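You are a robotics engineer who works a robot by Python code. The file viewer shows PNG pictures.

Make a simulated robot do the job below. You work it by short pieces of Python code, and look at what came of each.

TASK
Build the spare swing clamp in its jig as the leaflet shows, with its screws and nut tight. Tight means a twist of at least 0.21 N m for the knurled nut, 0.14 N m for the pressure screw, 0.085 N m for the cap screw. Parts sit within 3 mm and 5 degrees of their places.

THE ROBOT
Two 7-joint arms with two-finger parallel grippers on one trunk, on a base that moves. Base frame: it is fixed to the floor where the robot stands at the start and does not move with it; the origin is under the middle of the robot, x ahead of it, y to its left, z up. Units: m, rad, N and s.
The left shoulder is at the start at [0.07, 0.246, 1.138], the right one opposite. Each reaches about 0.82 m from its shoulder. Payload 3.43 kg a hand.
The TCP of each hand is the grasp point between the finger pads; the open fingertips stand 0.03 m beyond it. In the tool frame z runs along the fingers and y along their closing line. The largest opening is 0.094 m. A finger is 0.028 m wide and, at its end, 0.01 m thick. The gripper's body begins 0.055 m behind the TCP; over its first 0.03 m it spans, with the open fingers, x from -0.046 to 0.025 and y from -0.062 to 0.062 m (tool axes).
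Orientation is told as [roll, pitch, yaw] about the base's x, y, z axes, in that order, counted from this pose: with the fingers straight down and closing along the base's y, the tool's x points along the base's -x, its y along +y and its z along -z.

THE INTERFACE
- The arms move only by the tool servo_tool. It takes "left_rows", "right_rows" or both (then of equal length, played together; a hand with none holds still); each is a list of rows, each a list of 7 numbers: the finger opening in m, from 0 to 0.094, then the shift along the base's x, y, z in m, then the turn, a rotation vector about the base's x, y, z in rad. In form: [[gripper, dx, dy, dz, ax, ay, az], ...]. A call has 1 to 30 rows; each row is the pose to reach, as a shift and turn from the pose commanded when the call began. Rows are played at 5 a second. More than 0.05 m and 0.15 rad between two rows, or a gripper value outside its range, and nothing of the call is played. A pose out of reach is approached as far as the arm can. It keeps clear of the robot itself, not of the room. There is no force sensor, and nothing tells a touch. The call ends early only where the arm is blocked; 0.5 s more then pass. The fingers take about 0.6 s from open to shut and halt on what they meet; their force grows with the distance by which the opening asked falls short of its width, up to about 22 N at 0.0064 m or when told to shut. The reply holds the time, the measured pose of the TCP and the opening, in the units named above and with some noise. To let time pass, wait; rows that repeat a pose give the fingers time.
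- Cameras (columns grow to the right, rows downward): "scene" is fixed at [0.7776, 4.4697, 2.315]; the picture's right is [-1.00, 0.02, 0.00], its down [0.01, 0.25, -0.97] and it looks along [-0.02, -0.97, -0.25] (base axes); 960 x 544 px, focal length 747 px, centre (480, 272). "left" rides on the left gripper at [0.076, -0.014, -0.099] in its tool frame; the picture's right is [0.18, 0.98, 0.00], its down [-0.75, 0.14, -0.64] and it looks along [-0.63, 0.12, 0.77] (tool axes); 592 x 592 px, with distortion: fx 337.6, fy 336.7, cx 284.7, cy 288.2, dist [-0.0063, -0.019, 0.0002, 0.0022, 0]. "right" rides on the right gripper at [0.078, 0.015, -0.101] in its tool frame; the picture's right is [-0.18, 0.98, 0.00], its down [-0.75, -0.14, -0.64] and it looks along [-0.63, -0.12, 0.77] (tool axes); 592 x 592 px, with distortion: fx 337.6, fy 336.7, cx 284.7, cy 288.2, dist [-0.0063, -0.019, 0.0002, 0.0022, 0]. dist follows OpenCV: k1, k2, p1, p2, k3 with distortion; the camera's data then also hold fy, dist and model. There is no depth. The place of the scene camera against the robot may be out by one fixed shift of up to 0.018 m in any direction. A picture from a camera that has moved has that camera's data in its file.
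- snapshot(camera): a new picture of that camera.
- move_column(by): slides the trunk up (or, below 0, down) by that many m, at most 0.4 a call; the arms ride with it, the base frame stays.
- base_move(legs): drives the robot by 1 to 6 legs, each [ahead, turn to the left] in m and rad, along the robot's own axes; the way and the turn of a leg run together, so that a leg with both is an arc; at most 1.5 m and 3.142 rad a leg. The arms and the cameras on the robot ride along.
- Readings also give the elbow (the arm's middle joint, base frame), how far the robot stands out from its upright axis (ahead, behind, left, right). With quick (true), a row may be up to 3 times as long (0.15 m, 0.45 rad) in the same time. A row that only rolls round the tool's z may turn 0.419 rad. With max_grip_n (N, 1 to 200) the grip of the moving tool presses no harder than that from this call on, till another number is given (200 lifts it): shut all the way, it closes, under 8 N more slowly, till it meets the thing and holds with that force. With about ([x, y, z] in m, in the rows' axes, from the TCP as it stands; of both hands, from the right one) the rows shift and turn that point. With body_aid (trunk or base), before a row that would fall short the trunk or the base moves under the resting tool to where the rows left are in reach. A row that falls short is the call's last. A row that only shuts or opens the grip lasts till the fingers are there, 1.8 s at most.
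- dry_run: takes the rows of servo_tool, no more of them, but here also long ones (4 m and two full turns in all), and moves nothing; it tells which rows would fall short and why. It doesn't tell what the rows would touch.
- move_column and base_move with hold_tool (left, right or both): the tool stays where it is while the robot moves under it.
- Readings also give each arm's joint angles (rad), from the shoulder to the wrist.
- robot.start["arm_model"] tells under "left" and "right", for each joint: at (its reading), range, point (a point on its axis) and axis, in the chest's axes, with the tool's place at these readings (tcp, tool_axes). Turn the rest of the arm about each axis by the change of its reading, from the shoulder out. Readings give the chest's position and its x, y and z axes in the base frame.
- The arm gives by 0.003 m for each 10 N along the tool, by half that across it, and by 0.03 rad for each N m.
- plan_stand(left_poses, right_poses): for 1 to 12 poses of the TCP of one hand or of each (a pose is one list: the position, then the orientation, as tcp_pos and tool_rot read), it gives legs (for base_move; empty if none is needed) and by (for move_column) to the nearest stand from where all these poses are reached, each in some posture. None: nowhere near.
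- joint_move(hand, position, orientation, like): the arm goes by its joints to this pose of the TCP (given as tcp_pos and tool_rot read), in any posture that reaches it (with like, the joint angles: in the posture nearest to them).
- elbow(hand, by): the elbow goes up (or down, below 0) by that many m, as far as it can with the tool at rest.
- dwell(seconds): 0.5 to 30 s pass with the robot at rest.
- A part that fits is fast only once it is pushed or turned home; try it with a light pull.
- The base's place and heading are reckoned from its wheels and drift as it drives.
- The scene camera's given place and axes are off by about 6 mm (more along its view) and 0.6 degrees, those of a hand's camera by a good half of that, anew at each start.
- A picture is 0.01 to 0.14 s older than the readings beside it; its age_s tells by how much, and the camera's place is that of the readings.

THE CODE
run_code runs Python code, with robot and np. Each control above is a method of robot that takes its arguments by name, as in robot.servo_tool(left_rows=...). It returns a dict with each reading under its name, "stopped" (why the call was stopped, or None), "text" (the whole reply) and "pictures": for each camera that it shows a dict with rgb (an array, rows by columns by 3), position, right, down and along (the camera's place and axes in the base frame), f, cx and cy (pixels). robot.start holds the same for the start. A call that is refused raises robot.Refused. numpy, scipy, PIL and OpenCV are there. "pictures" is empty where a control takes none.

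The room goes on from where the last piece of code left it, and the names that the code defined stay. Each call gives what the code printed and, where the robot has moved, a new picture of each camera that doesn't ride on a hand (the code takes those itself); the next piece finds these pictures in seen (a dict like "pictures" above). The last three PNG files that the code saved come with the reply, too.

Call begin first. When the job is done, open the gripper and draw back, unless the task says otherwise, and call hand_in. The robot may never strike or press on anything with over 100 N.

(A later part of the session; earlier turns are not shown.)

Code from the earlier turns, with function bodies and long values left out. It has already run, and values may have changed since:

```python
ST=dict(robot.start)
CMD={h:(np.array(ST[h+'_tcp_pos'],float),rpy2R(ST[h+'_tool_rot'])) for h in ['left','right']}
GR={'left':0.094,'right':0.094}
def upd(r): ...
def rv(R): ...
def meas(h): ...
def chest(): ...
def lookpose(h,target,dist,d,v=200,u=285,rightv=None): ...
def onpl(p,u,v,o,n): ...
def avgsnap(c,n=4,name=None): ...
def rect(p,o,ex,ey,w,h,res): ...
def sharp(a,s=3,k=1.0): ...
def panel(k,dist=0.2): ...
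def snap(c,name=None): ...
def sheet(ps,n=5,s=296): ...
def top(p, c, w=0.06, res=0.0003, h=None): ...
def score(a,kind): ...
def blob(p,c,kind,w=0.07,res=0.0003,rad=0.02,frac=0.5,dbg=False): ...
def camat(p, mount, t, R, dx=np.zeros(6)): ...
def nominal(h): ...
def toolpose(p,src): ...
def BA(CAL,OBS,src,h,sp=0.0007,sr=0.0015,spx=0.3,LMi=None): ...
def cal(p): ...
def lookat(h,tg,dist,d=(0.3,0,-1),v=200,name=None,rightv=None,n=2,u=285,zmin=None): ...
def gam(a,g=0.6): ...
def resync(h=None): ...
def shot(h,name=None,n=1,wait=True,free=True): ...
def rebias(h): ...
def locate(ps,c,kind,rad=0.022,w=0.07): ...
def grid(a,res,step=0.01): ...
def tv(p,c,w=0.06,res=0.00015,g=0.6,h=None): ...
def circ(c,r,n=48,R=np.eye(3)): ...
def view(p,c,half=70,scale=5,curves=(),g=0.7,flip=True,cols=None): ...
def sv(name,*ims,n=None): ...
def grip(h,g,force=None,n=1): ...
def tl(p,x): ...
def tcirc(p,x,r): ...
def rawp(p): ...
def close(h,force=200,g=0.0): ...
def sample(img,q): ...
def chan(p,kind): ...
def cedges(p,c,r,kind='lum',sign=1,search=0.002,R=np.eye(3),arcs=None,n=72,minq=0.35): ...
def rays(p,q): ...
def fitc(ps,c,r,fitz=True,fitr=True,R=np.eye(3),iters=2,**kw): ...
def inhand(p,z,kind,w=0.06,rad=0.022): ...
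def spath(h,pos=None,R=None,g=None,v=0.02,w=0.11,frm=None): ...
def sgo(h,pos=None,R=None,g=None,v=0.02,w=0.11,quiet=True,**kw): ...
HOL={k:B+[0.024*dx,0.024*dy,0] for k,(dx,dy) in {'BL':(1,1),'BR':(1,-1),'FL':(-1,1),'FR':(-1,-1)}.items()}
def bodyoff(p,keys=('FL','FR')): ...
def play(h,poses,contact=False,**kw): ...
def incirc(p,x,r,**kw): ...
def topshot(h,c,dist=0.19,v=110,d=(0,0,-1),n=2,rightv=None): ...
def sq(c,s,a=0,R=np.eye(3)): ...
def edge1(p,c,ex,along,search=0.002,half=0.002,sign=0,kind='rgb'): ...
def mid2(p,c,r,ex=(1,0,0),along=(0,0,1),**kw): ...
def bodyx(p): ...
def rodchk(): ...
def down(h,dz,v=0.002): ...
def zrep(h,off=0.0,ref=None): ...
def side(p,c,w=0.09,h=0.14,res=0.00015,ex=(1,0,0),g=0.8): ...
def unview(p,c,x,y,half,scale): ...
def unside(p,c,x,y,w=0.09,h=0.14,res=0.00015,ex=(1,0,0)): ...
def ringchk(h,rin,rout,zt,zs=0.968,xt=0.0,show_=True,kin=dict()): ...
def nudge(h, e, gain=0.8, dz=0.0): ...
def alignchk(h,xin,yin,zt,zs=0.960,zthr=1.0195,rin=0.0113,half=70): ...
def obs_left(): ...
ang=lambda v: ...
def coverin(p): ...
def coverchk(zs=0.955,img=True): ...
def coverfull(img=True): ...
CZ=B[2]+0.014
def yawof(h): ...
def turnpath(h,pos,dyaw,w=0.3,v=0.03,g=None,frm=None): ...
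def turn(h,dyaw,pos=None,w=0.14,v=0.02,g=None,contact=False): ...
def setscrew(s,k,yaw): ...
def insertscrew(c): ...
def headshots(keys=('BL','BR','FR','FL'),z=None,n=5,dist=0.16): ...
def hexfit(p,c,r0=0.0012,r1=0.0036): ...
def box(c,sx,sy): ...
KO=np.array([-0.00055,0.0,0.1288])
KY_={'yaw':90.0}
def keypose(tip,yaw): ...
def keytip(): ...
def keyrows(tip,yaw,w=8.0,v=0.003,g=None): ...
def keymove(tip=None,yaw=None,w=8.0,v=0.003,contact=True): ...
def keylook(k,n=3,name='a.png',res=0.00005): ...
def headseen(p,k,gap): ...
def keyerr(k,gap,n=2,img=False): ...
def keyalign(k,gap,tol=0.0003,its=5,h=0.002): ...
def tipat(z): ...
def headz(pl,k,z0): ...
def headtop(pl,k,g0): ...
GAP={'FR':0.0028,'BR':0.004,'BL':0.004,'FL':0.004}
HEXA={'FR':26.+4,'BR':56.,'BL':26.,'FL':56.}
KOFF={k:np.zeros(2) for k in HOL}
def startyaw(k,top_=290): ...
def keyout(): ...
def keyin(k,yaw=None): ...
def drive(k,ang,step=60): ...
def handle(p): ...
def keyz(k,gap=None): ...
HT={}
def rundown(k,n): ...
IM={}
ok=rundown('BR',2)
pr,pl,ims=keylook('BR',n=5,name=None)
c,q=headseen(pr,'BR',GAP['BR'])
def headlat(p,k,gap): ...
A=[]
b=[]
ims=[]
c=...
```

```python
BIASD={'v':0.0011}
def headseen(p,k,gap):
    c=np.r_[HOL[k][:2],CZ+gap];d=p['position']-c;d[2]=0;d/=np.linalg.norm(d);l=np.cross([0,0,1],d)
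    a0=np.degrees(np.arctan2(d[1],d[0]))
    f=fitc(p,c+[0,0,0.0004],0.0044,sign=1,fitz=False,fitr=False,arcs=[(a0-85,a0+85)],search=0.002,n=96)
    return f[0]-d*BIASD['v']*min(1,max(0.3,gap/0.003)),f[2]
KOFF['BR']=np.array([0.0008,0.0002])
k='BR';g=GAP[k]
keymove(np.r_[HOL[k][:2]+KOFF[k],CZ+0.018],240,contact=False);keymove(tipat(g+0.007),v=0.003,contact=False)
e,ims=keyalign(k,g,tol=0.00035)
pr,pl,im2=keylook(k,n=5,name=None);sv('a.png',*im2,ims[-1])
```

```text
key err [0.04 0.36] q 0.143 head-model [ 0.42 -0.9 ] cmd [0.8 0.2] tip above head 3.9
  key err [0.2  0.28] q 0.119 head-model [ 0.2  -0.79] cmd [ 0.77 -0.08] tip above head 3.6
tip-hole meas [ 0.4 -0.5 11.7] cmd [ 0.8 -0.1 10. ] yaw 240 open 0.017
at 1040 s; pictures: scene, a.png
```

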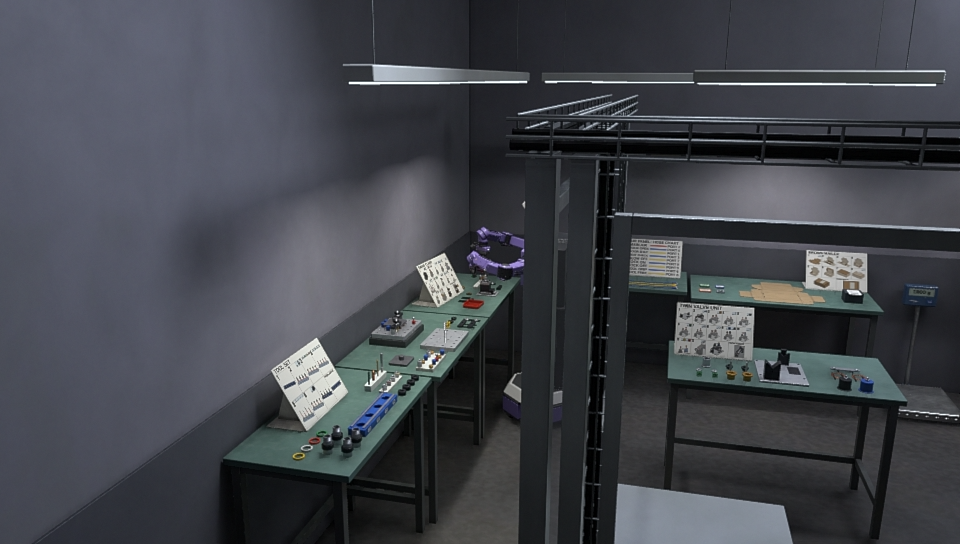

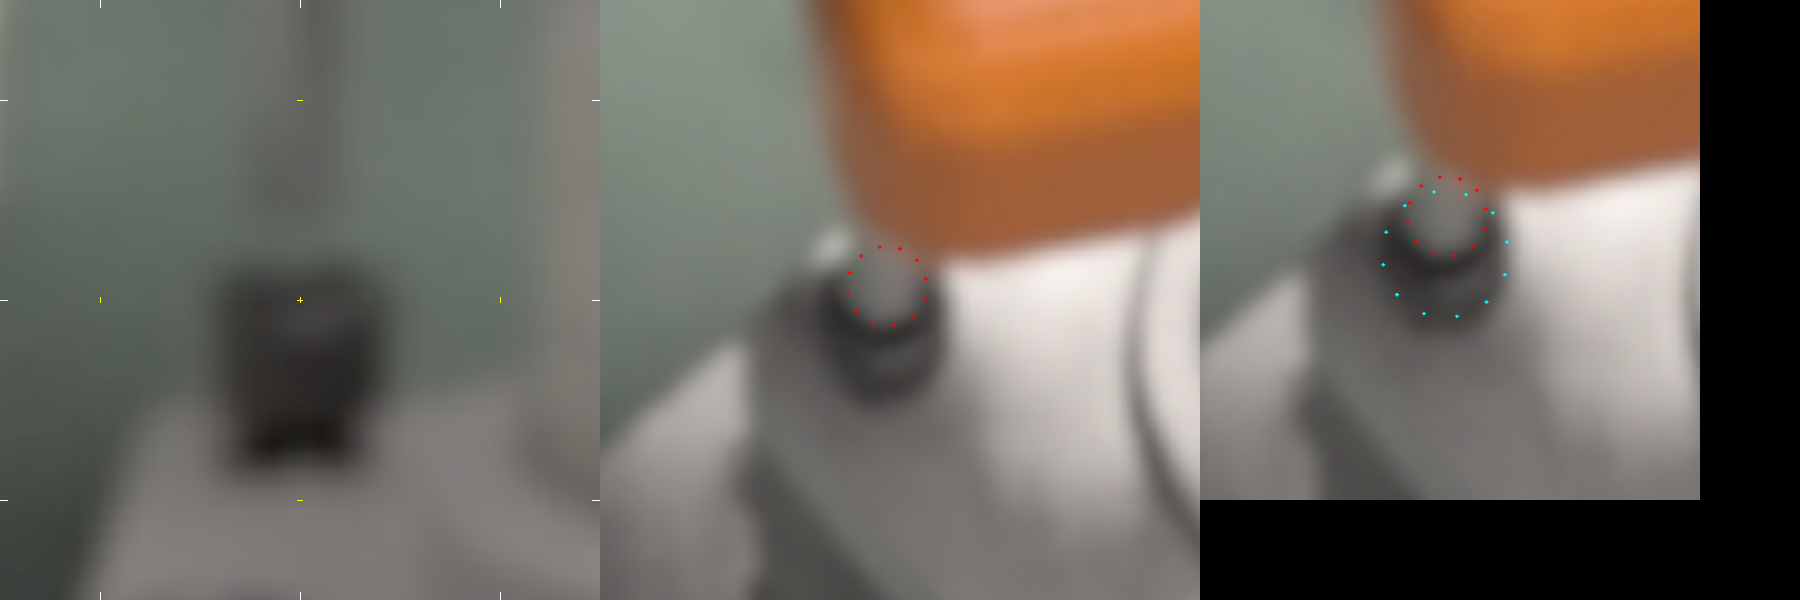

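```python
KOFF[k]=keytip()[:2]-HOL[k][:2]-e
keymove(tipat(g+0.0015),v=0.0012);z,p=keyz(k)
pr,pl,im2=keylook(k,n=3)
```

```text
yaw 240 tip z 5.4 cmd 4.5 dxy [-1.4 -0.3] open 0.017 dyaw 0.17 handle 0.07
tip-hole meas [-0.7 -0.3  5.4] cmd [ 0.8 -0.1  4.5] yaw 240 open 0.017
at 1042 s; pictures: scene, a.png
```

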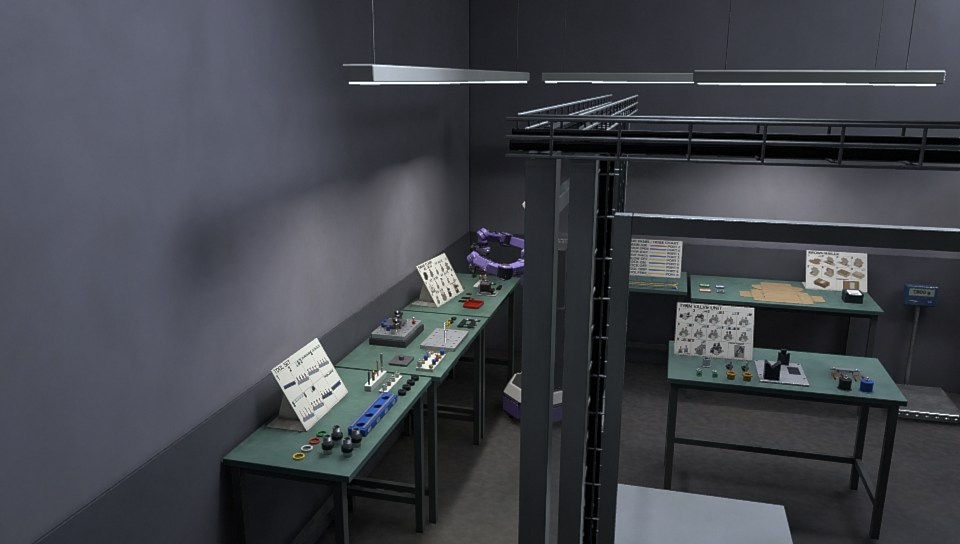

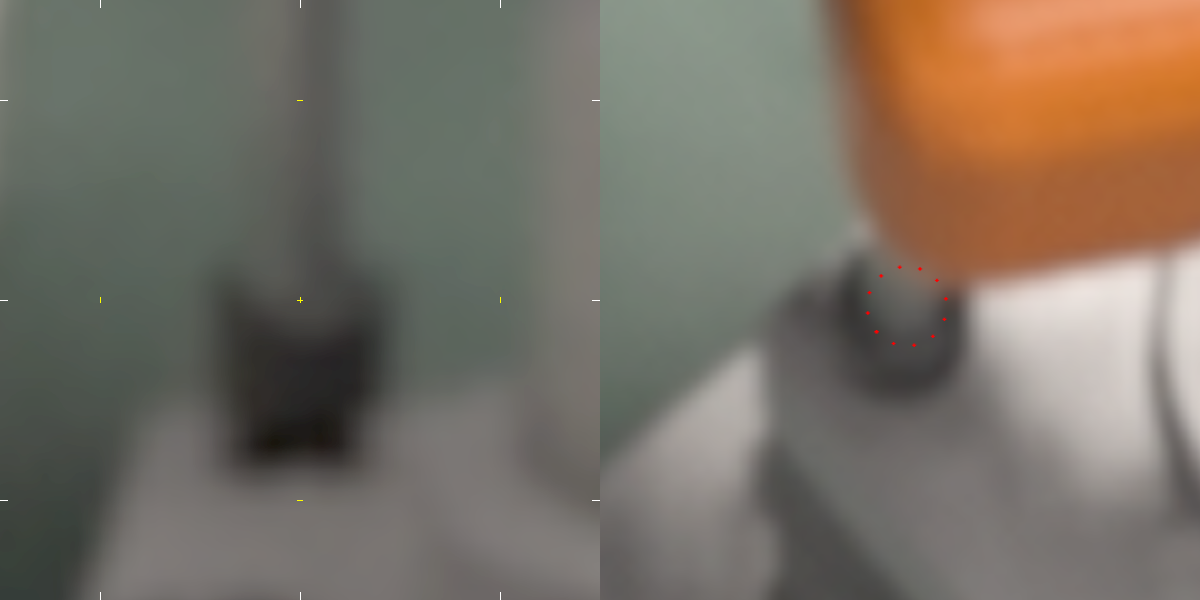

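```python
def keyin(k,yaw=None):
    yaw=startyaw(k) if yaw is None else yaw;g=GAP[k]
    t=np.r_[HOL[k][:2]+KOFF[k],CZ+0.018]
    if np.linalg.norm(t[:2]-keytip()[:2])>0.005:
        assert abs(t[0]-keytip()[0])<0.005 or abs(t[1]-keytip()[1])<0.005
        keymove(np.r_[keytip()[:2],CZ+0.022],v=0.004);keymove(np.r_[t[:2],CZ+0.022],v=0.008)
    keymove(t,yaw,contact=False);keymove(tipat(g+0.007),v=0.003,contact=False)
    e,ims=keyalign(k,g,tol=0.0004,its=4);KOFF[k]=keytip()[:2]-HOL[k][:2]-e
    keymove(tipat(g+0.0015),v=0.0012);z,p=keyz(k)
    if z>g+0.0032:
        print('on the rim, searching');c=keytip()
        for r_ in (0.0008,0.0015):
            play('right',[(GR['right'],*keypose(c+[r_*np.cos(a),r_*np.sin(a),0.0007],KY_['yaw']+6*np.sin(2*a))) for a in np.linspace(0,2*np.pi,13)]+[(GR['right'],*keypose(c,KY_['yaw']))],contact=True)
            z,p=keyz(k)
            if z<=g+0.0032:break
    if z>g+0.0032: print('NOT IN');sv('a.png',ims[-1],keylook(k,name=None)[2][0]);return False
    keymove(tipat(g-0.0005),v=0.001);keyz(k);return True
def after(k):
    pl=shot('left',n=3,wait=False,free=False);HT.setdefault(k,[]).append(round(float(headtop(pl,k,GAP[k]))*1000,2));print(k,'head',HT[k],'gap est',round(GAP[k]*1000,2))
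    IM[k]=side(pl,np.r_[HOL[k][:2],CZ+0.005],h=0.02,w=0.02,res=0.00005,ex=(-1,0,0),g=0.6)
keymove(tipat(g-0.0005),v=0.001);keyz(k)
drive(k,300,60);after(k);keyout()
ok=rundown('BR',1);print(ok);sv('a.png',IM['BR'])
```

```text
yaw 240 tip z 4.1 cmd 2.5 dxy [-0.3 -0.4] open 0.017 dyaw 0.23 handle 0.08
  yaw -60 tip z 3.1 cmd 1.9 dxy [-0.5  0.5] open 0.017 dyaw -0.05 handle 0.27
BR head [np.float64(3.83), 2.72] gap est 2.37
  key err [-0.3  -0.31] q 0.1 head-model [0.08 0.25] cmd [ 0.57 -0.36] tip above head 3.8
  key err [0.27 0.3 ] q 0.113 head-model [ 0.1  -0.64] cmd [ 0.81 -0.11] tip above head 4.0
  key err [-0.22  0.27] q 0.109 head-model [ 0.05 -0.56] cmd [ 0.59 -0.35] tip above head 4.2
  yaw 244 tip z 5.0 cmd 3.9 dxy [-1.1 -0.1] open 0.017 dyaw -0.0 handle 0.14
  yaw 244 tip z 3.0 cmd 1.9 dxy [-0.6  0.3] open 0.017 dyaw 0.03 handle 0.11
  yaw -56 tip z 1.7 cmd 1.2 dxy [-0.3 -0.2] open 0.017 dyaw 0.13 handle 0.28
BR turned 300 head [np.float64(3.83), 2.72, np.float64(2.22)] gap est 1.7
True
at 1091 s; pictures: scene, a.png
```

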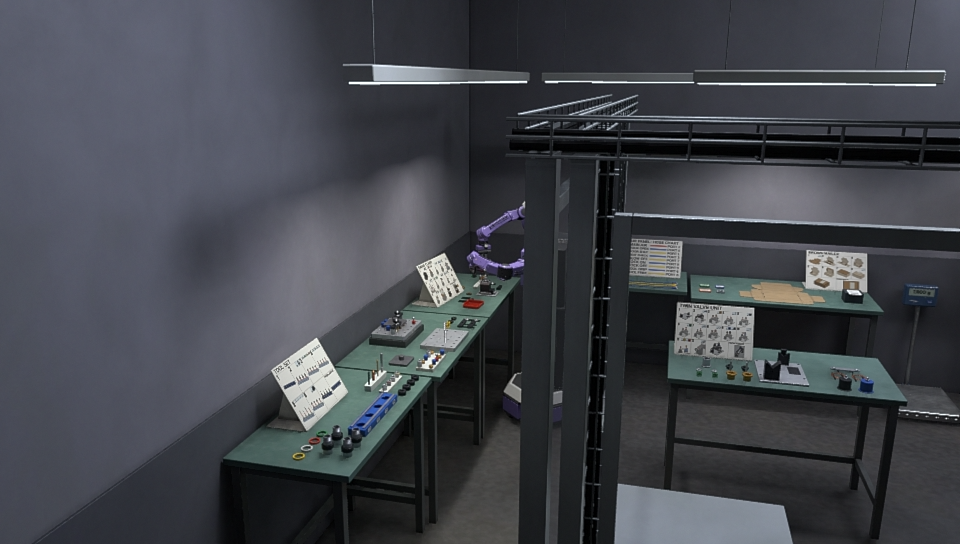

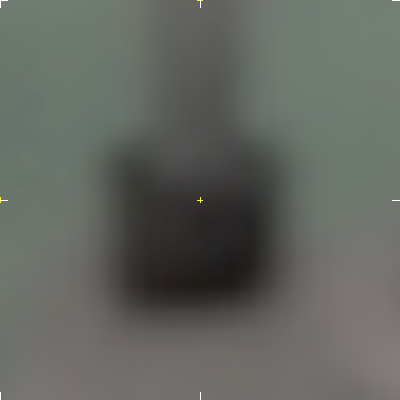

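```python
KOFF['BL']=np.array([0.0007,0.0])
ok=rundown('BL',3);print(ok);sv('a.png',IM.get('BL',IM['BR']))
```

```text
key err [ 0.03 -0.1 ] q 0.129 head-model [ 0.59 -1.31] cmd [0.7 0. ] tip above head 2.2
  yaw 266.0 tip z 7.0 cmd 5.2 dxy [-1.1 -0.5] open 0.017 dyaw -0.07 handle 0.12
on the rim, searching
  yaw 266.0 tip z 6.5 cmd 5.2 dxy [-1.6 -0.7] open 0.017 dyaw 0.1 handle 0.1
  yaw 266.0 tip z 5.0 cmd 3.2 dxy [-0.4 -1. ] open 0.017 dyaw 0.14 handle 0.13
  yaw -94.0 tip z 4.7 cmd 2.4 dxy [-0.3 -0.1] open 0.017 dyaw 0.13 handle 0.02
BL turned 360 head [np.float64(4.02)] gap est 2.9
  key err [-0.3   0.29] q 0.125 head-model [ 0.4  -0.48] cmd [0.67 0.1 ] tip above head 3.8
  key err [-0.31  0.11] q 0.074 head-model [ 0.46 -0.43] cmd [ 0.91 -0.13] tip above head 3.9
  yaw 270.0 tip z 5.4 cmd 4.4 dxy [-0.5  0.1] open 0.017 dyaw 0.16 handle 0.1
  yaw 270.0 tip z 4.3 cmd 2.4 dxy [-1.3  0.2] open 0.017 dyaw 0.24 handle 0.11
  yaw -90.0 tip z 1.9 cmd 1.6 dxy [-0.9 -0.2] open 0.017 dyaw 0.09 handle 0.03
BL turned 360 head [np.float64(4.02), np.float64(3.12)] gap est 2.1
  key err [ 0.07 -0.36] q 0.035 head-model [ 0.47 -0.13] cmd [ 1.23 -0.24] tip above head 3.1
  yaw 274.0 tip z 5.8 cmd 3.6 dxy [-0.3 -0.7] open 0.017 dyaw 0.26 handle 0.12
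on the rim, searching
  yaw 274.0 tip z 6.4 cmd 3.6 dxy [ 0.5 -1.7] open 0.017 dyaw 0.04 handle 0.09
  yaw 274.0 tip z 5.6 cmd 3.6 dxy [-0.5 -0.4] open 0.017 dyaw -0.09 handle 0.12
NOT IN
tip-hole meas [ 0.9 -0.3  6.2] cmd [ 1.2 -0.2  3.6] yaw 274.0 open 0.017
False
at 1181 s; pictures: scene, a.png
```

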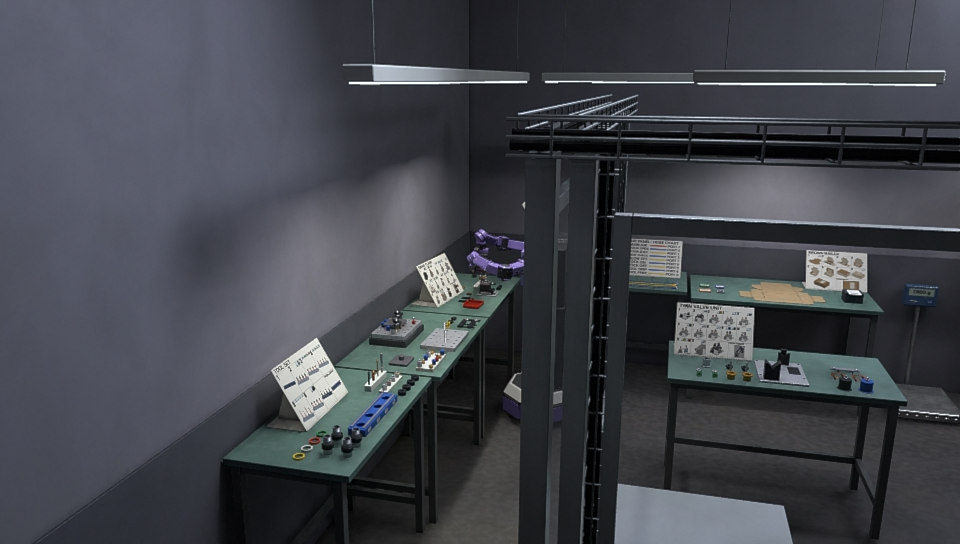

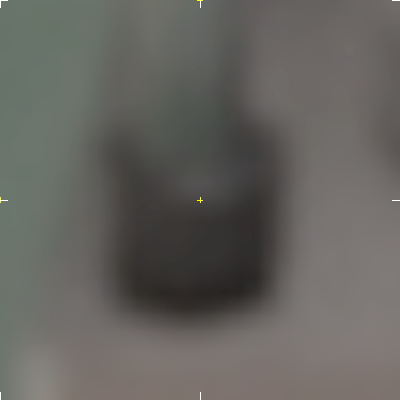

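```python
k='BL';pr,pl,ims=keylook(k,n=5,name=None)
keymove(tipat(GAP[k]+0.008),v=0.002)
pr,pl,ims2=keylook(k,n=5,name=None)
sv('a.png',*ims);sv('b.png',*ims2);print(HEXA,KOFF)
```

```text
tip-hole meas [ 0.9 -0.3  6.2] cmd [ 1.2 -0.2  3.6] yaw 274.0 open 0.017
tip-hole meas [ 0.7 -0.6 12.4] cmd [ 1.2 -0.2 10.1] yaw 274.0 open 0.017
{'FR': 38.0, 'BR': 8, 'BL': 34.0, 'FL': 56.0} {'BL': array([0.0012, 0.0001]), 'BR': array([ 0.0008, -0.0006]), 'FL': array([0.0008, 0.0006]), 'FR': array([0.0008, 0.0006])}
at 1183 s; pictures: scene, a.png, b.png
```

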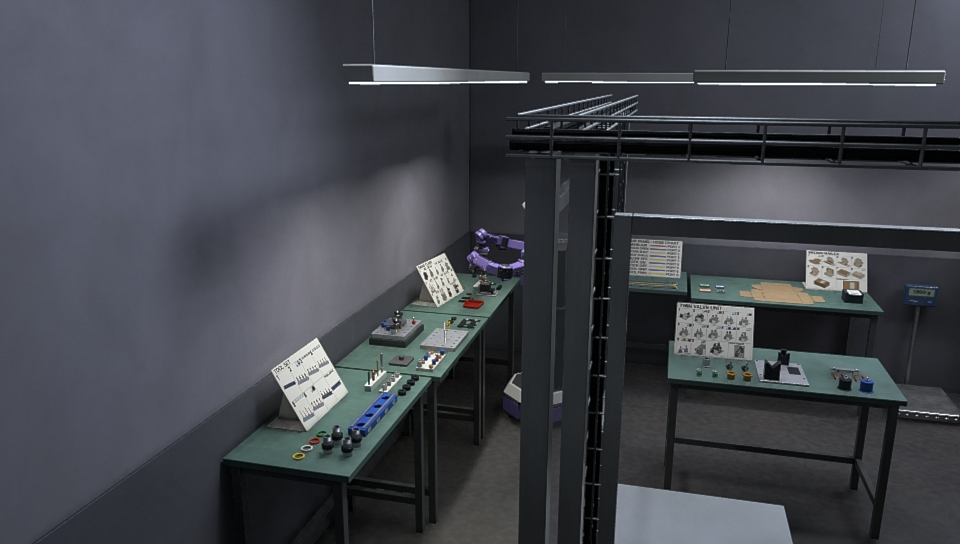

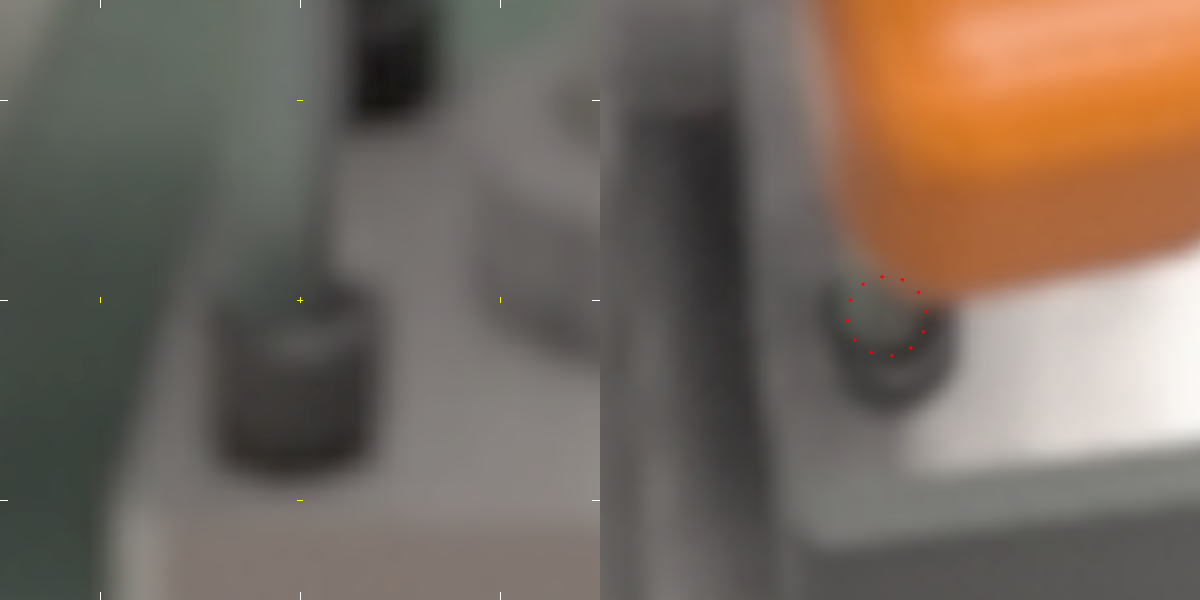

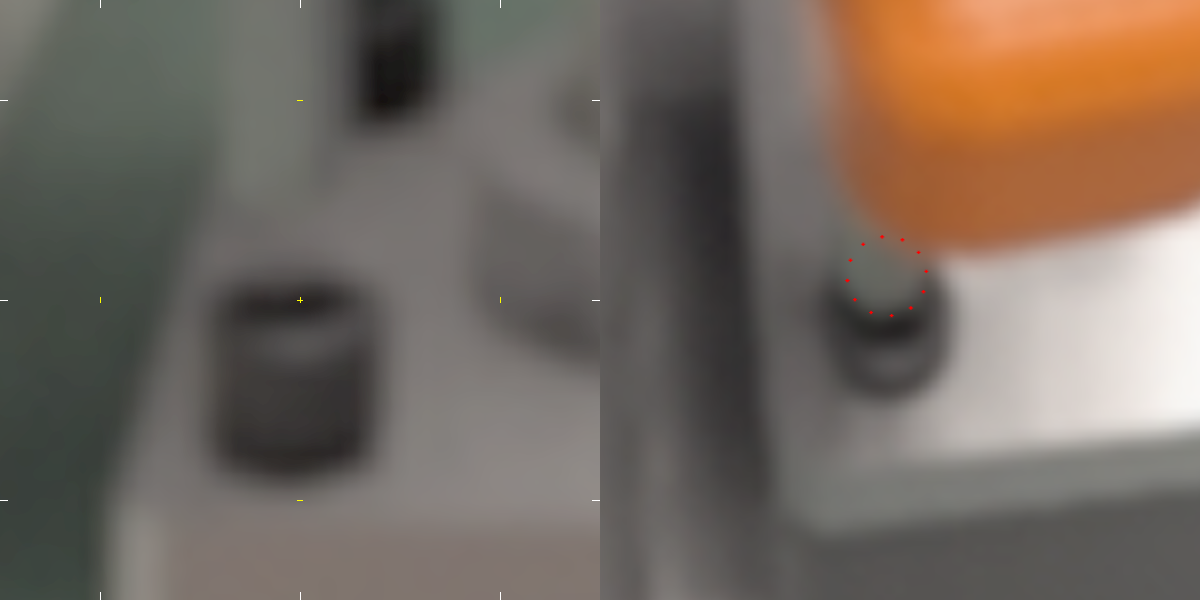

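```python
def headseen(p,k,gap):
    c=np.r_[HOL[k][:2],CZ+gap];d=p['position']-c;d[2]=0;d/=np.linalg.norm(d);l=np.cross([0,0,1],d)
    a0=np.degrees(np.arctan2(d[1],d[0]))
    f=fitc(p,c+[0,0,0.0004],0.0044,sign=1,fitz=False,fitr=False,arcs=[(a0-85,a0+85)],search=0.002,n=96)
    return f[0]-d*BIASD['v']*min(1,max(0.3,gap/0.003))+l*0.0005,f[2]
BIASD['v']=0.0008
KOFF['BL']=np.array([0.0005,0.0001])
ok=rundown('BL',1);print(ok);sv('b.png',IM['BL'])
```

```text
key err [-0.15 -0.28] q 0.108 head-model [0.41 0.69] cmd [0.5 0.1] tip above head 3.3
  yaw 274.0 tip z 5.2 cmd 3.6 dxy [-0.3 -0.3] open 0.017 dyaw -0.08 handle 0.11
  yaw 274.0 tip z 3.5 cmd 1.6 dxy [-1.1 -0.7] open 0.017 dyaw -0.14 handle 0.1
  yaw -86.0 tip z 2.4 cmd 0.8 dxy [ 0.1 -0.3] open 0.017 dyaw 0.21 handle 0.03
BL turned 360 head [np.float64(4.02), np.float64(3.12), np.float64(2.19)] gap est 1.3
True
at 1209 s; pictures: scene, b.png
```

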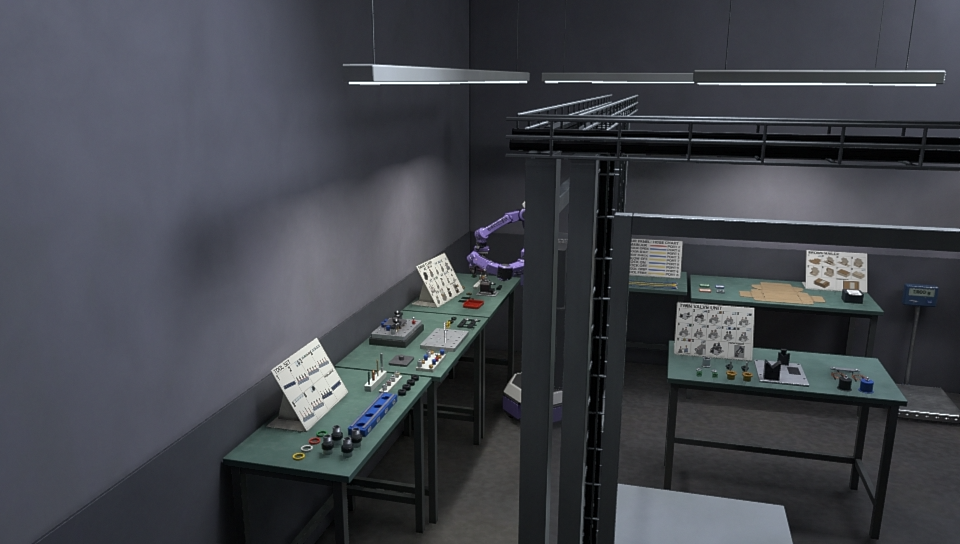

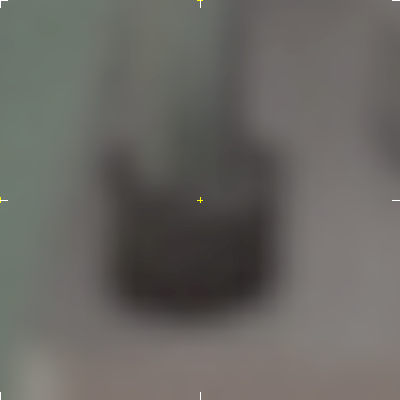

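```python
KOFF['FL']=np.array([0.0005,0.0001])
ok=rundown('FL',3);print(ok);sv('b.png',IM.get('FL',IM['BL']))
```

```text
key err [ 0.26 -0.22] q 0.084 head-model [0.49 0.02] cmd [0.5 0.1] tip above head 3.8
  yaw 236.0 tip z 6.9 cmd 5.2 dxy [-1.1  0. ] open 0.017 dyaw 0.02 handle -0.11
on the rim, searching
  yaw 236.0 tip z 5.8 cmd 5.2 dxy [0.2 0. ] open 0.017 dyaw 0.09 handle -0.11
  yaw 236.0 tip z 5.1 cmd 3.2 dxy [-0.2  0. ] open 0.017 dyaw 0.02 handle -0.1
  yaw -64.0 tip z 4.1 cmd 2.5 dxy [-0.6 -0.3] open 0.017 dyaw 0.12 handle 0.16
FL turned 300 head [np.float64(3.94)] gap est 3.03
  key err [-0.11  0.03] q 0.045 head-model [-0.47  0.5 ] cmd [0.24 0.32] tip above head 3.7
  yaw 240.0 tip z 6.2 cmd 4.5 dxy [-0.  -0.6] open 0.017 dyaw -0.06 handle -0.03
  yaw 240.0 tip z 4.5 cmd 2.5 dxy [-0.3 -0.6] open 0.017 dyaw 0.04 handle -0.05
  yaw -60.0 tip z 3.2 cmd 1.9 dxy [ 0.2 -0.6] open 0.017 dyaw 0.13 handle 0.19
FL turned 300 head [np.float64(3.94), np.float64(3.18)] gap est 2.37
  key err [-0.83 -0.23] q 0.058 head-model [-0.19  0.88] cmd [0.34 0.29] tip above head 2.7
  key err [ 0.41 -0.  ] q 0.083 head-model [0.26 0.46] cmd [1.01 0.48] tip above head 3.8
  key err [-0.12  0.2 ] q 0.063 head-model [0.27 0.42] cmd [0.69 0.48] tip above head 3.5
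  yaw 244.0 tip z 6.1 cmd 3.9 dxy [-1.4 -0.6] open 0.017 dyaw -0.03 handle -0.06
on the rim, searching
  yaw 244.0 tip z 5.3 cmd 3.9 dxy [-0.9 -0.2] open 0.017 dyaw 0.22 handle -0.06
  yaw 244.0 tip z 3.8 cmd 1.9 dxy [-0.7  0. ] open 0.017 dyaw 0.2 handle -0.05
  yaw -56.0 tip z 2.7 cmd 1.2 dxy [-0.2  0.5] open 0.017 dyaw -0.05 handle 0.18
FL turned 300 head [np.float64(3.94), np.float64(3.18), np.float64(2.3)] gap est 1.7
True
at 1307 s; pictures: scene, b.png
```

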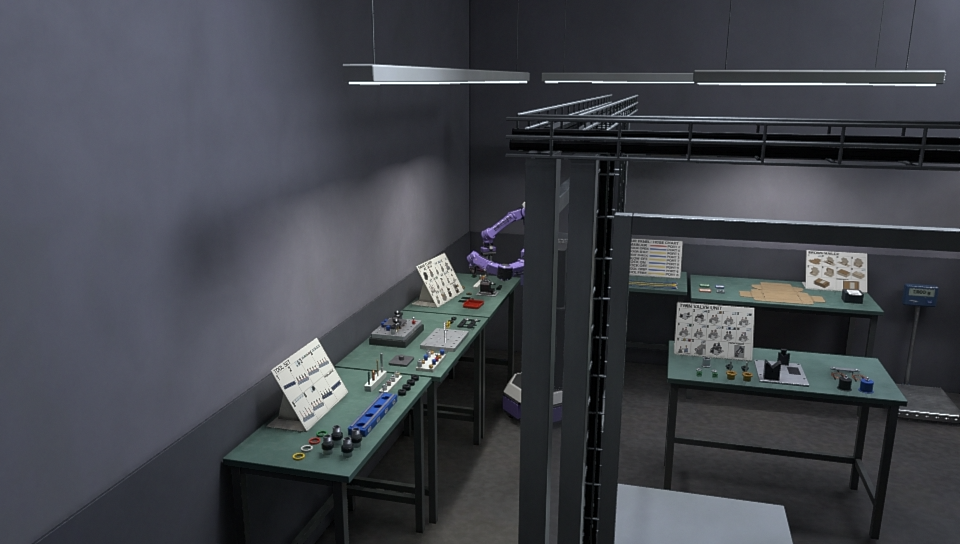

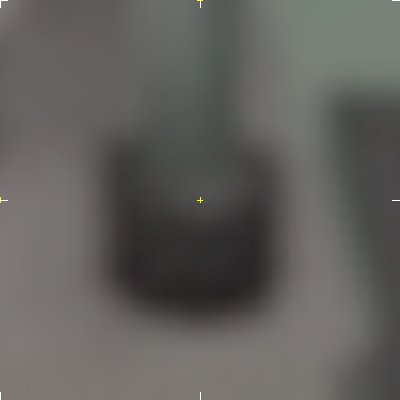

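```python
PITCH=0.00095
LOG={}
def sense(k):
    p=shot('right',n=2,free=False);t=tl(p,KO)
    r=(round(KY_['yaw'],1),round(ST['right_opening']*1000,2),float(handle(p)),round(float(np.degrees(rv(p['tool'][1]@CMD['right'][1].T)[2])),2),round(float(t[2]-CZ)*1000,1))
    LOG.setdefault(k,[]).append(r);return r
def tighten(k,ang,step=15,verbose=True):
    done=0;hs=[sense(k)[2]]
    while done<ang-1e-6:
        d=min(step,ang-done);GAP[k]=max(0,GAP[k]-PITCH*d/360)
        keymove(tipat(GAP[k]-0.0005),KY_['yaw']-d);done+=d;HEXA[k]=(KY_['yaw']+4)%60
        r=sense(k)
        if verbose:print(r)
        if r[1]>17.12 or r[2]<np.median(hs[-3:])-0.2: print('load after',done);return True
        hs.append(r[2])
    return False
k='FR';KOFF[k]=np.array([0.0005,0.0001])
if keyin(k):
    tighten(k,int((KY_['yaw']+88)//15*15));after(k)
sv('b.png',IM[k])
```

```text
key err [ 0.36 -0.76] q 0.062 head-model [0.32 0.22] cmd [0.5 0.1] tip above head 3.6
  key err [0.31 0.13] q 0.055 head-model [-0.03 -0.32] cmd [0.21 0.71] tip above head 3.6
  yaw 278.0 tip z 3.1 cmd 2.7 dxy [-0.6 -0.7] open 0.017 dyaw -0.03 handle 0.23
  yaw 278.0 tip z 1.4 cmd 0.7 dxy [0.2 0. ] open 0.017 dyaw -0.08 handle 0.22
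(263.0, 17.0, 0.19, 0.2, 1.4)
(248.0, 17.0, 0.09, 0.28, 1.3)
(233.0, 17.0, 0.06, 0.25, 1.4)
(218.0, 17.0, -0.07, -0.09, 1.3)
(203.0, 17.0, -0.26, 0.39, 1.1)
load after 75
FR head [1.05] gap est 1.0
at 1333 s; pictures: scene, b.png
```

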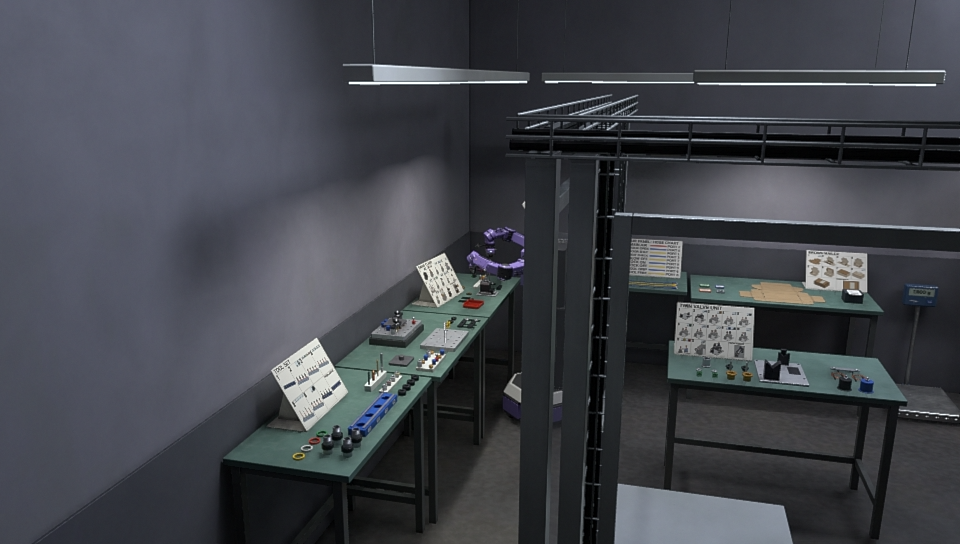

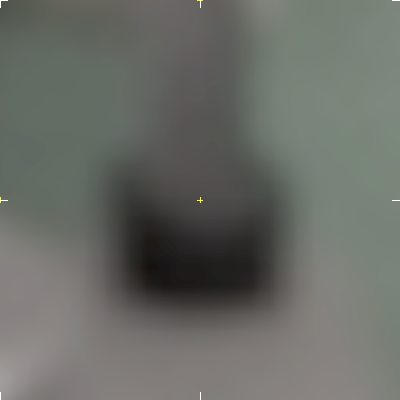

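```python
def tighten(k,ang,step=15,verbose=True,thr=0.45):
    done=0;hs=[sense(k)[2]]
    while done<ang-1e-6:
        d=min(step,ang-done);GAP[k]=max(0,GAP[k]-PITCH*d/360)
        keymove(tipat(GAP[k]-0.0005),KY_['yaw']-d);done+=d;HEXA[k]=(KY_['yaw']+4)%60
        r=sense(k)
        if verbose:print(r,end=' ')
        if r[1]>17.05 or r[2]<np.median(hs[-3:])-thr: print('\nload after',done);return True
        hs.append(r[2])
    print();return False
tighten(k,int((KY_['yaw']+88)//10*10),10);after(k);sv('b.png',IM[k])
```

```text
(193.0, 17.0, -0.26, 0.04, 1.6) (183.0, 17.0, -0.07, 0.08, 1.4) (173.0, 17.0, 0.28, 0.29, 1.3) (163.0, 17.0, 0.25, 0.03, 1.3) (153.0, 17.0, 0.36, 0.38, 2.1) (143.0, 17.0, 0.41, 0.02, 2.1) (133.0, 17.0, 0.53, 0.22, 1.5) (123.0, 17.0, 0.52, 0.0, 1.8) (113.0, 17.0, 0.4, 0.31, 1.8) (103.0, 17.0, 0.29, -0.1, 2.1) (93.0, 17.0, 0.38, -0.06, 1.7) (83.0, 17.0, 0.48, 0.23, 1.1) (73.0, 17.0, 0.47, -0.0, 1.4) (63.0, 17.0, 0.52, 0.04, 1.7) (53.0, 17.0, 0.45, 0.2, 1.8) (43.0, 17.0, 0.4, -0.07, 1.3) (33.0, 17.0, 0.46, -0.02, 1.5) (23.0, 17.0, 0.5, 0.03, 1.0) (13.0, 17.0, 0.52, 0.29, 1.2) (3.0, 17.0, 0.45, 0.08, 1.7) (-7.0, 17.0, 0.41, -0.05, 1.6) (-17.0, 17.0, 0.36, 0.3, 1.8) (-27.0, 17.0, 0.35, 0.03, 1.3) (-37.0, 17.0, 0.34, 0.05, 1.8) (-47.0, 17.0, 0.33, 0.07, 1.4) (-57.0, 17.0, 0.31, -0.1, 1.6) (-67.0, 17.0, 0.3, 0.08, 1.2) (-77.0, 17.0, 0.2, 0.17, 1.9) (-87.0, 17.0, 0.11, 0.18, 1.7) 
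FR head [1.05, 0.44] gap est 0.24
at 1375 s; pictures: scene, b.png
```

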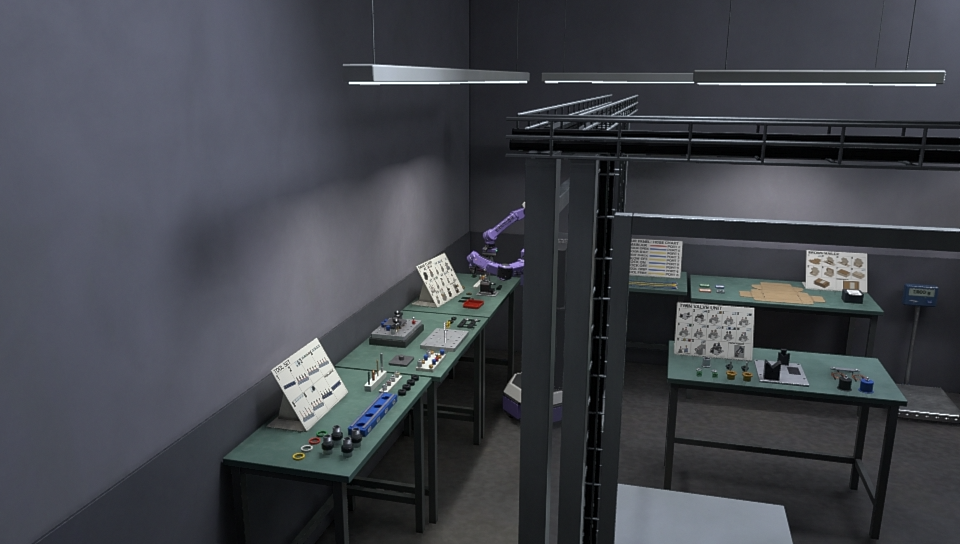

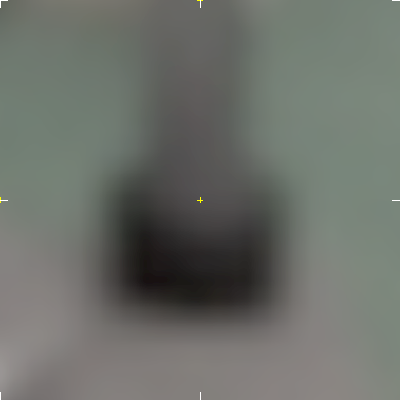

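```python
keyout()
if keyin(k):
    tighten(k,int((KY_['yaw']+88)//10*10),10);after(k)
sv('b.png',IM[k])
```

```text
key err [-0.51 -0.2 ] q 0.045 head-model [-0.42  1.04] cmd [-0.09  0.57] tip above head 4.1
  key err [-1.1  -0.05] q 0.073 head-model [-0.48 -0.19] cmd [0.32 0.74] tip above head 3.8
  key err [ 0.51 -0.36] q 0.058 head-model [0.34 0.65] cmd [1.2  0.77] tip above head 4.5
  key err [0.04 0.26] q 0.072 head-model [-1.17  1.36] cmd [0.79 1.06] tip above head 3.1
  yaw 277.0 tip z 4.6 cmd 1.7 dxy [-1.4 -0.7] open 0.017 dyaw -0.17 handle 0.21
on the rim, searching
  yaw 277.0 tip z 3.7 cmd 1.7 dxy [-0.3 -1.2] open 0.017 dyaw 0.08 handle 0.21
  yaw 277.0 tip z 4.1 cmd 1.7 dxy [-1.2 -1.1] open 0.017 dyaw -0.01 handle 0.21
NOT IN
tip-hole meas [-0.4 -0.1  4.1] cmd [0.8 1.1 1.7] yaw 277.0 open 0.017
at 1406 s; pictures: scene, a.png, b.png
```

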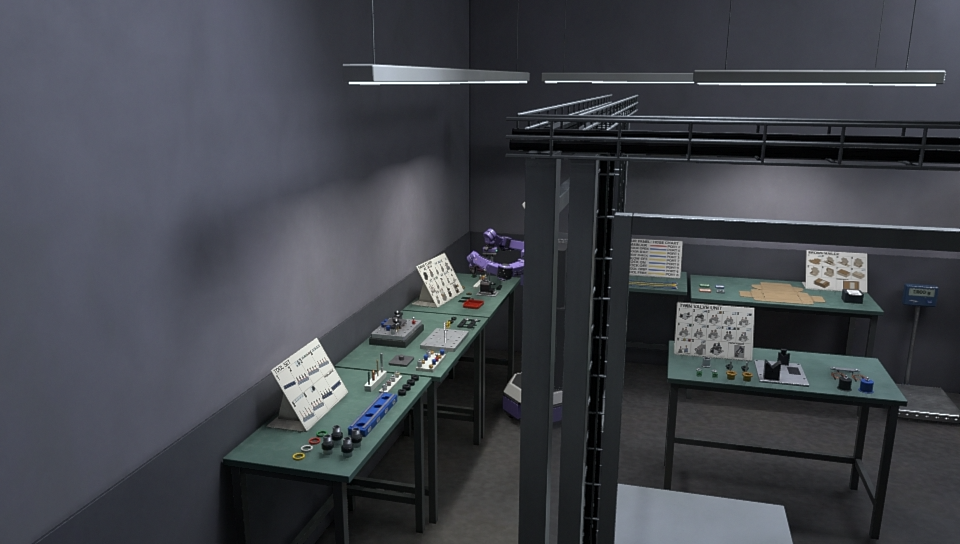

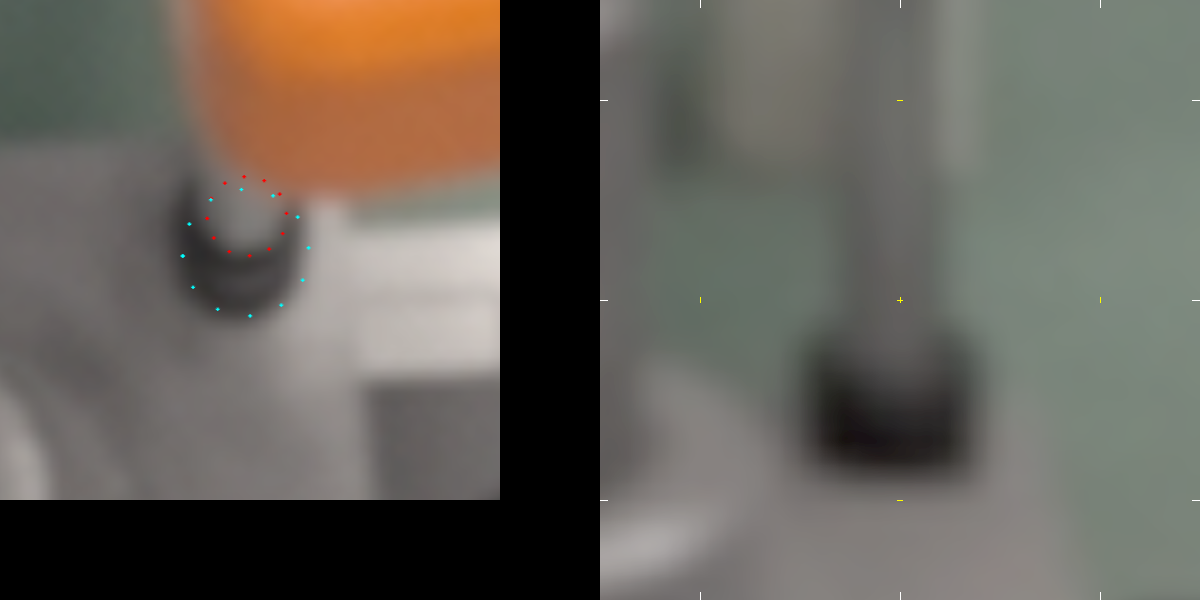

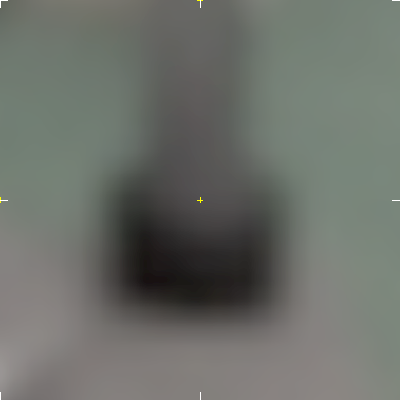

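```python
keymove(keytip()+[0,-0.001,0],v=0.0005);z,p=keyz(k)
for i in range(8):
    if z<GAP[k]+0.0028:break
    keymove(None,KY_['yaw']-8,w=4);z,p=keyz(k)
pr,pl,ims=keylook(k,n=3)
```

```text
yaw 277.0 tip z 3.1 cmd 1.7 dxy [-0.7 -0.5] open 0.017 dyaw -0.02 handle 0.23
  yaw 269.0 tip z 3.9 cmd 1.7 dxy [-0.4 -0. ] open 0.017 dyaw 0.08 handle 0.19
  yaw 261.0 tip z 3.9 cmd 1.7 dxy [-0.4  0.5] open 0.017 dyaw 0.16 handle 0.21
  yaw 253.0 tip z 4.6 cmd 1.7 dxy [-1.3  0.1] open 0.017 dyaw 0.24 handle 0.16
  yaw 245.0 tip z 3.6 cmd 1.7 dxy [-0.5 -0. ] open 0.017 dyaw 0.16 handle 0.11
  yaw 237.0 tip z 3.4 cmd 1.7 dxy [-0.7 -0. ] open 0.017 dyaw 0.38 handle 0.08
  yaw 229.0 tip z 4.2 cmd 1.7 dxy [-1.1 -0.4] open 0.017 dyaw 0.14 handle 0.06
  yaw 221.0 tip z 3.2 cmd 1.7 dxy [-0.7  0.2] open 0.017 dyaw 0.21 handle 0.02
  yaw 213.0 tip z 3.3 cmd 1.7 dxy [-0.9 -0.3] open 0.017 dyaw 0.21 handle -0.12
tip-hole meas [-0.1 -0.3  3.3] cmd [0.8 0.1 1.7] yaw 213.0 open 0.017
at 1419 s; pictures: scene, a.png
```

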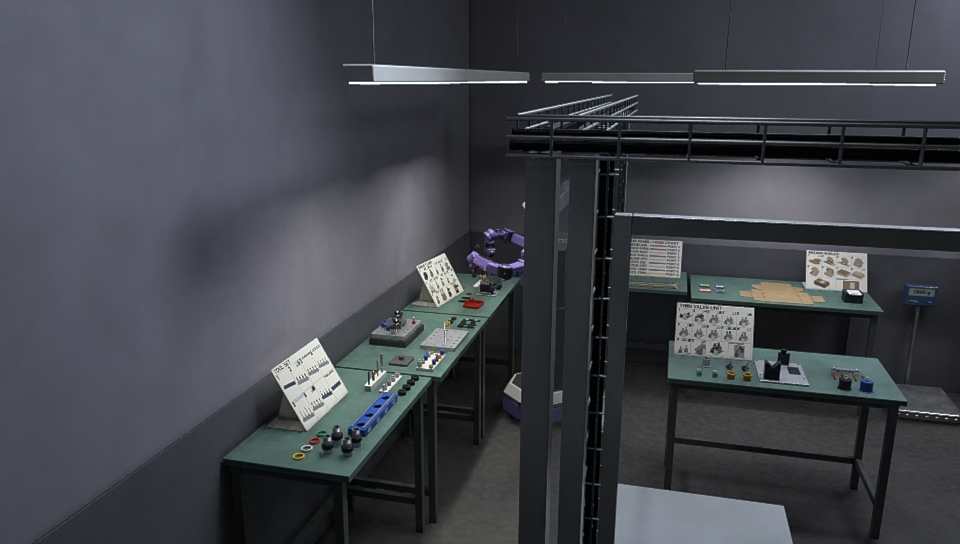

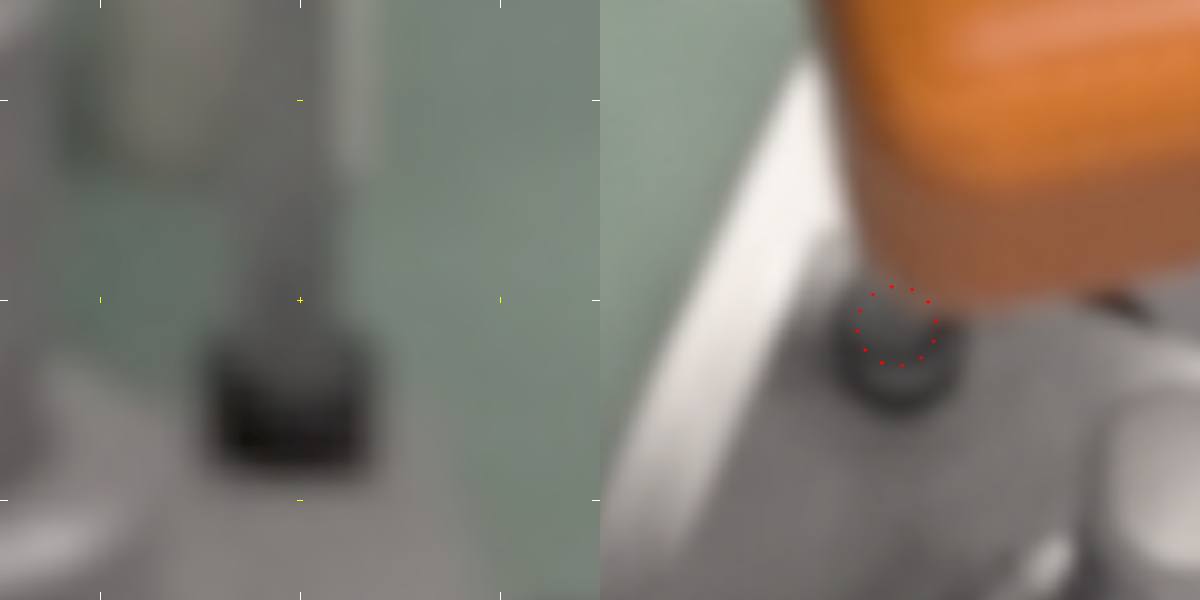

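```python
GAP[k]=0.0001
keymove(tipat(-0.0006),v=0.001);keyz(k)
tighten(k,int((KY_['yaw']+88)//10*10),10);after(k)
sv('b.png',IM[k])
```

```text
yaw 213.0 tip z 2.7 cmd -0.6 dxy [-0.9 -0. ] open 0.017 dyaw 0.22 handle -0.14
(203.0, 17.0, -0.23, 0.15, 3.8) (193.0, 17.0, -0.22, -0.06, 3.6) (183.0, 17.0, -0.05, -0.03, 3.5) (173.0, 17.0, 0.22, 0.03, 3.3) (163.0, 17.0, 0.28, 0.06, 1.4) (153.0, 17.0, 0.39, 0.37, 1.5) (143.0, 17.0, 0.37, 0.04, 1.8) (133.0, 17.0, 0.51, 0.14, 2.0) (123.0, 17.0, 0.51, 0.47, 1.7) (113.0, 17.0, 0.32, 0.16, 2.1) (103.0, 17.0, 0.24, -0.02, 1.1) (93.0, 17.0, 0.24, 0.15, 0.6) (83.0, 17.0, 0.31, -0.07, 0.3) (73.0, 17.0, 0.32, 0.11, 1.1) (63.0, 17.1, 0.27, 0.08, 1.3) 
load after 150
FR head [1.05, 0.44, 0.18] gap est 0
at 1442 s; pictures: scene, b.png
```

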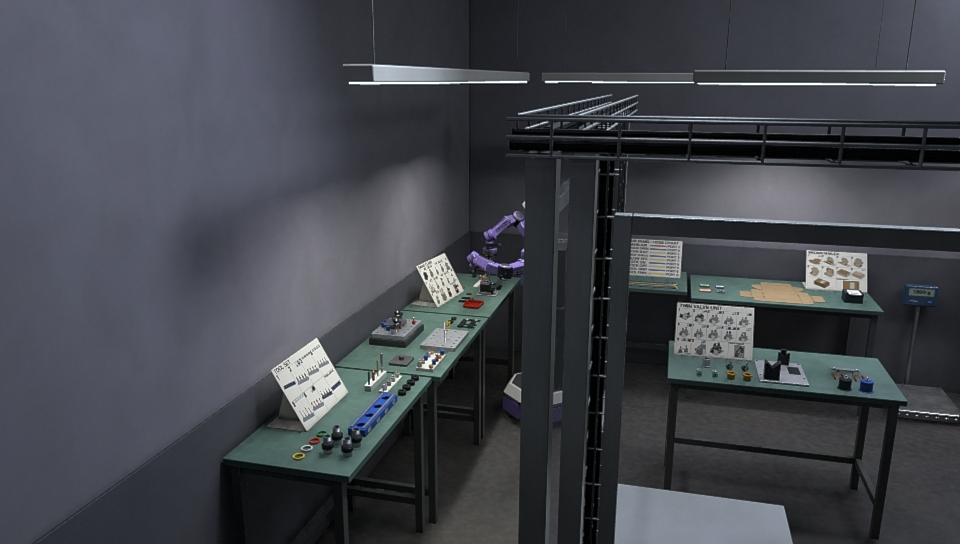

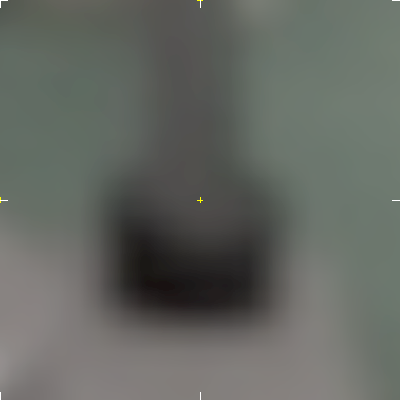

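```python
def lag(h='right',n=8):
    o=[]
    for i in range(n):
        upd(robot.dwell(seconds=0.5));t,R=meas(h);o.append([np.degrees(rv(R@CMD[h][1].T)[2]),ST[h+'_opening']*1000,ST[h+'_joints'][-1] if h+'_joints' in ST else 0])
    o=np.array(o);return o.mean(0).round(3),o.std(0).round(3)
print([x for x in ST.keys()])
print(lag())
for i in range(3):
    keymove(None,KY_['yaw']-5,w=3);r=sense(k);print(r,lag())
    if r[1]>17.25:break
```

```text
['stopped', 'text', 'time', 'left_tcp_pos', 'left_tool_rot', 'left_opening', 'left_joint angles', 'left_elbow', 'right_tcp_pos', 'right_tool_rot', 'right_opening', 'right_joint angles', 'right_elbow', 'trunk travel left (down, up)', 'robot x, y, heading', 'stands out', 'chest position', 'chest axes', 'pictures', 'arm_model', "left joints allow a turn about the tool's z of", "right joints allow a turn about the tool's z of", 'right hand out of reach, approached as far as the arm can', 'lastplay']
(array([-0.053, 17.1  ,  0.   ]), array([0.076, 0.   , 0.   ]))
(58.0, 17.1, 0.21, 0.48, 1.3) (array([ 0.127, 17.1  ,  0.   ]), array([0.137, 0.   , 0.   ]))
(53.0, 17.1, 0.19, 0.18, 1.3) (array([ 0.013, 17.1  ,  0.   ]), array([0.07, 0.  , 0.  ]))
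(48.0, 17.1, 0.21, 0.49, 1.1) (array([ 0.2 , 17.05,  0.  ]), array([0.125, 0.05 , 0.   ]))
at 1463 s; pictures: scene
```

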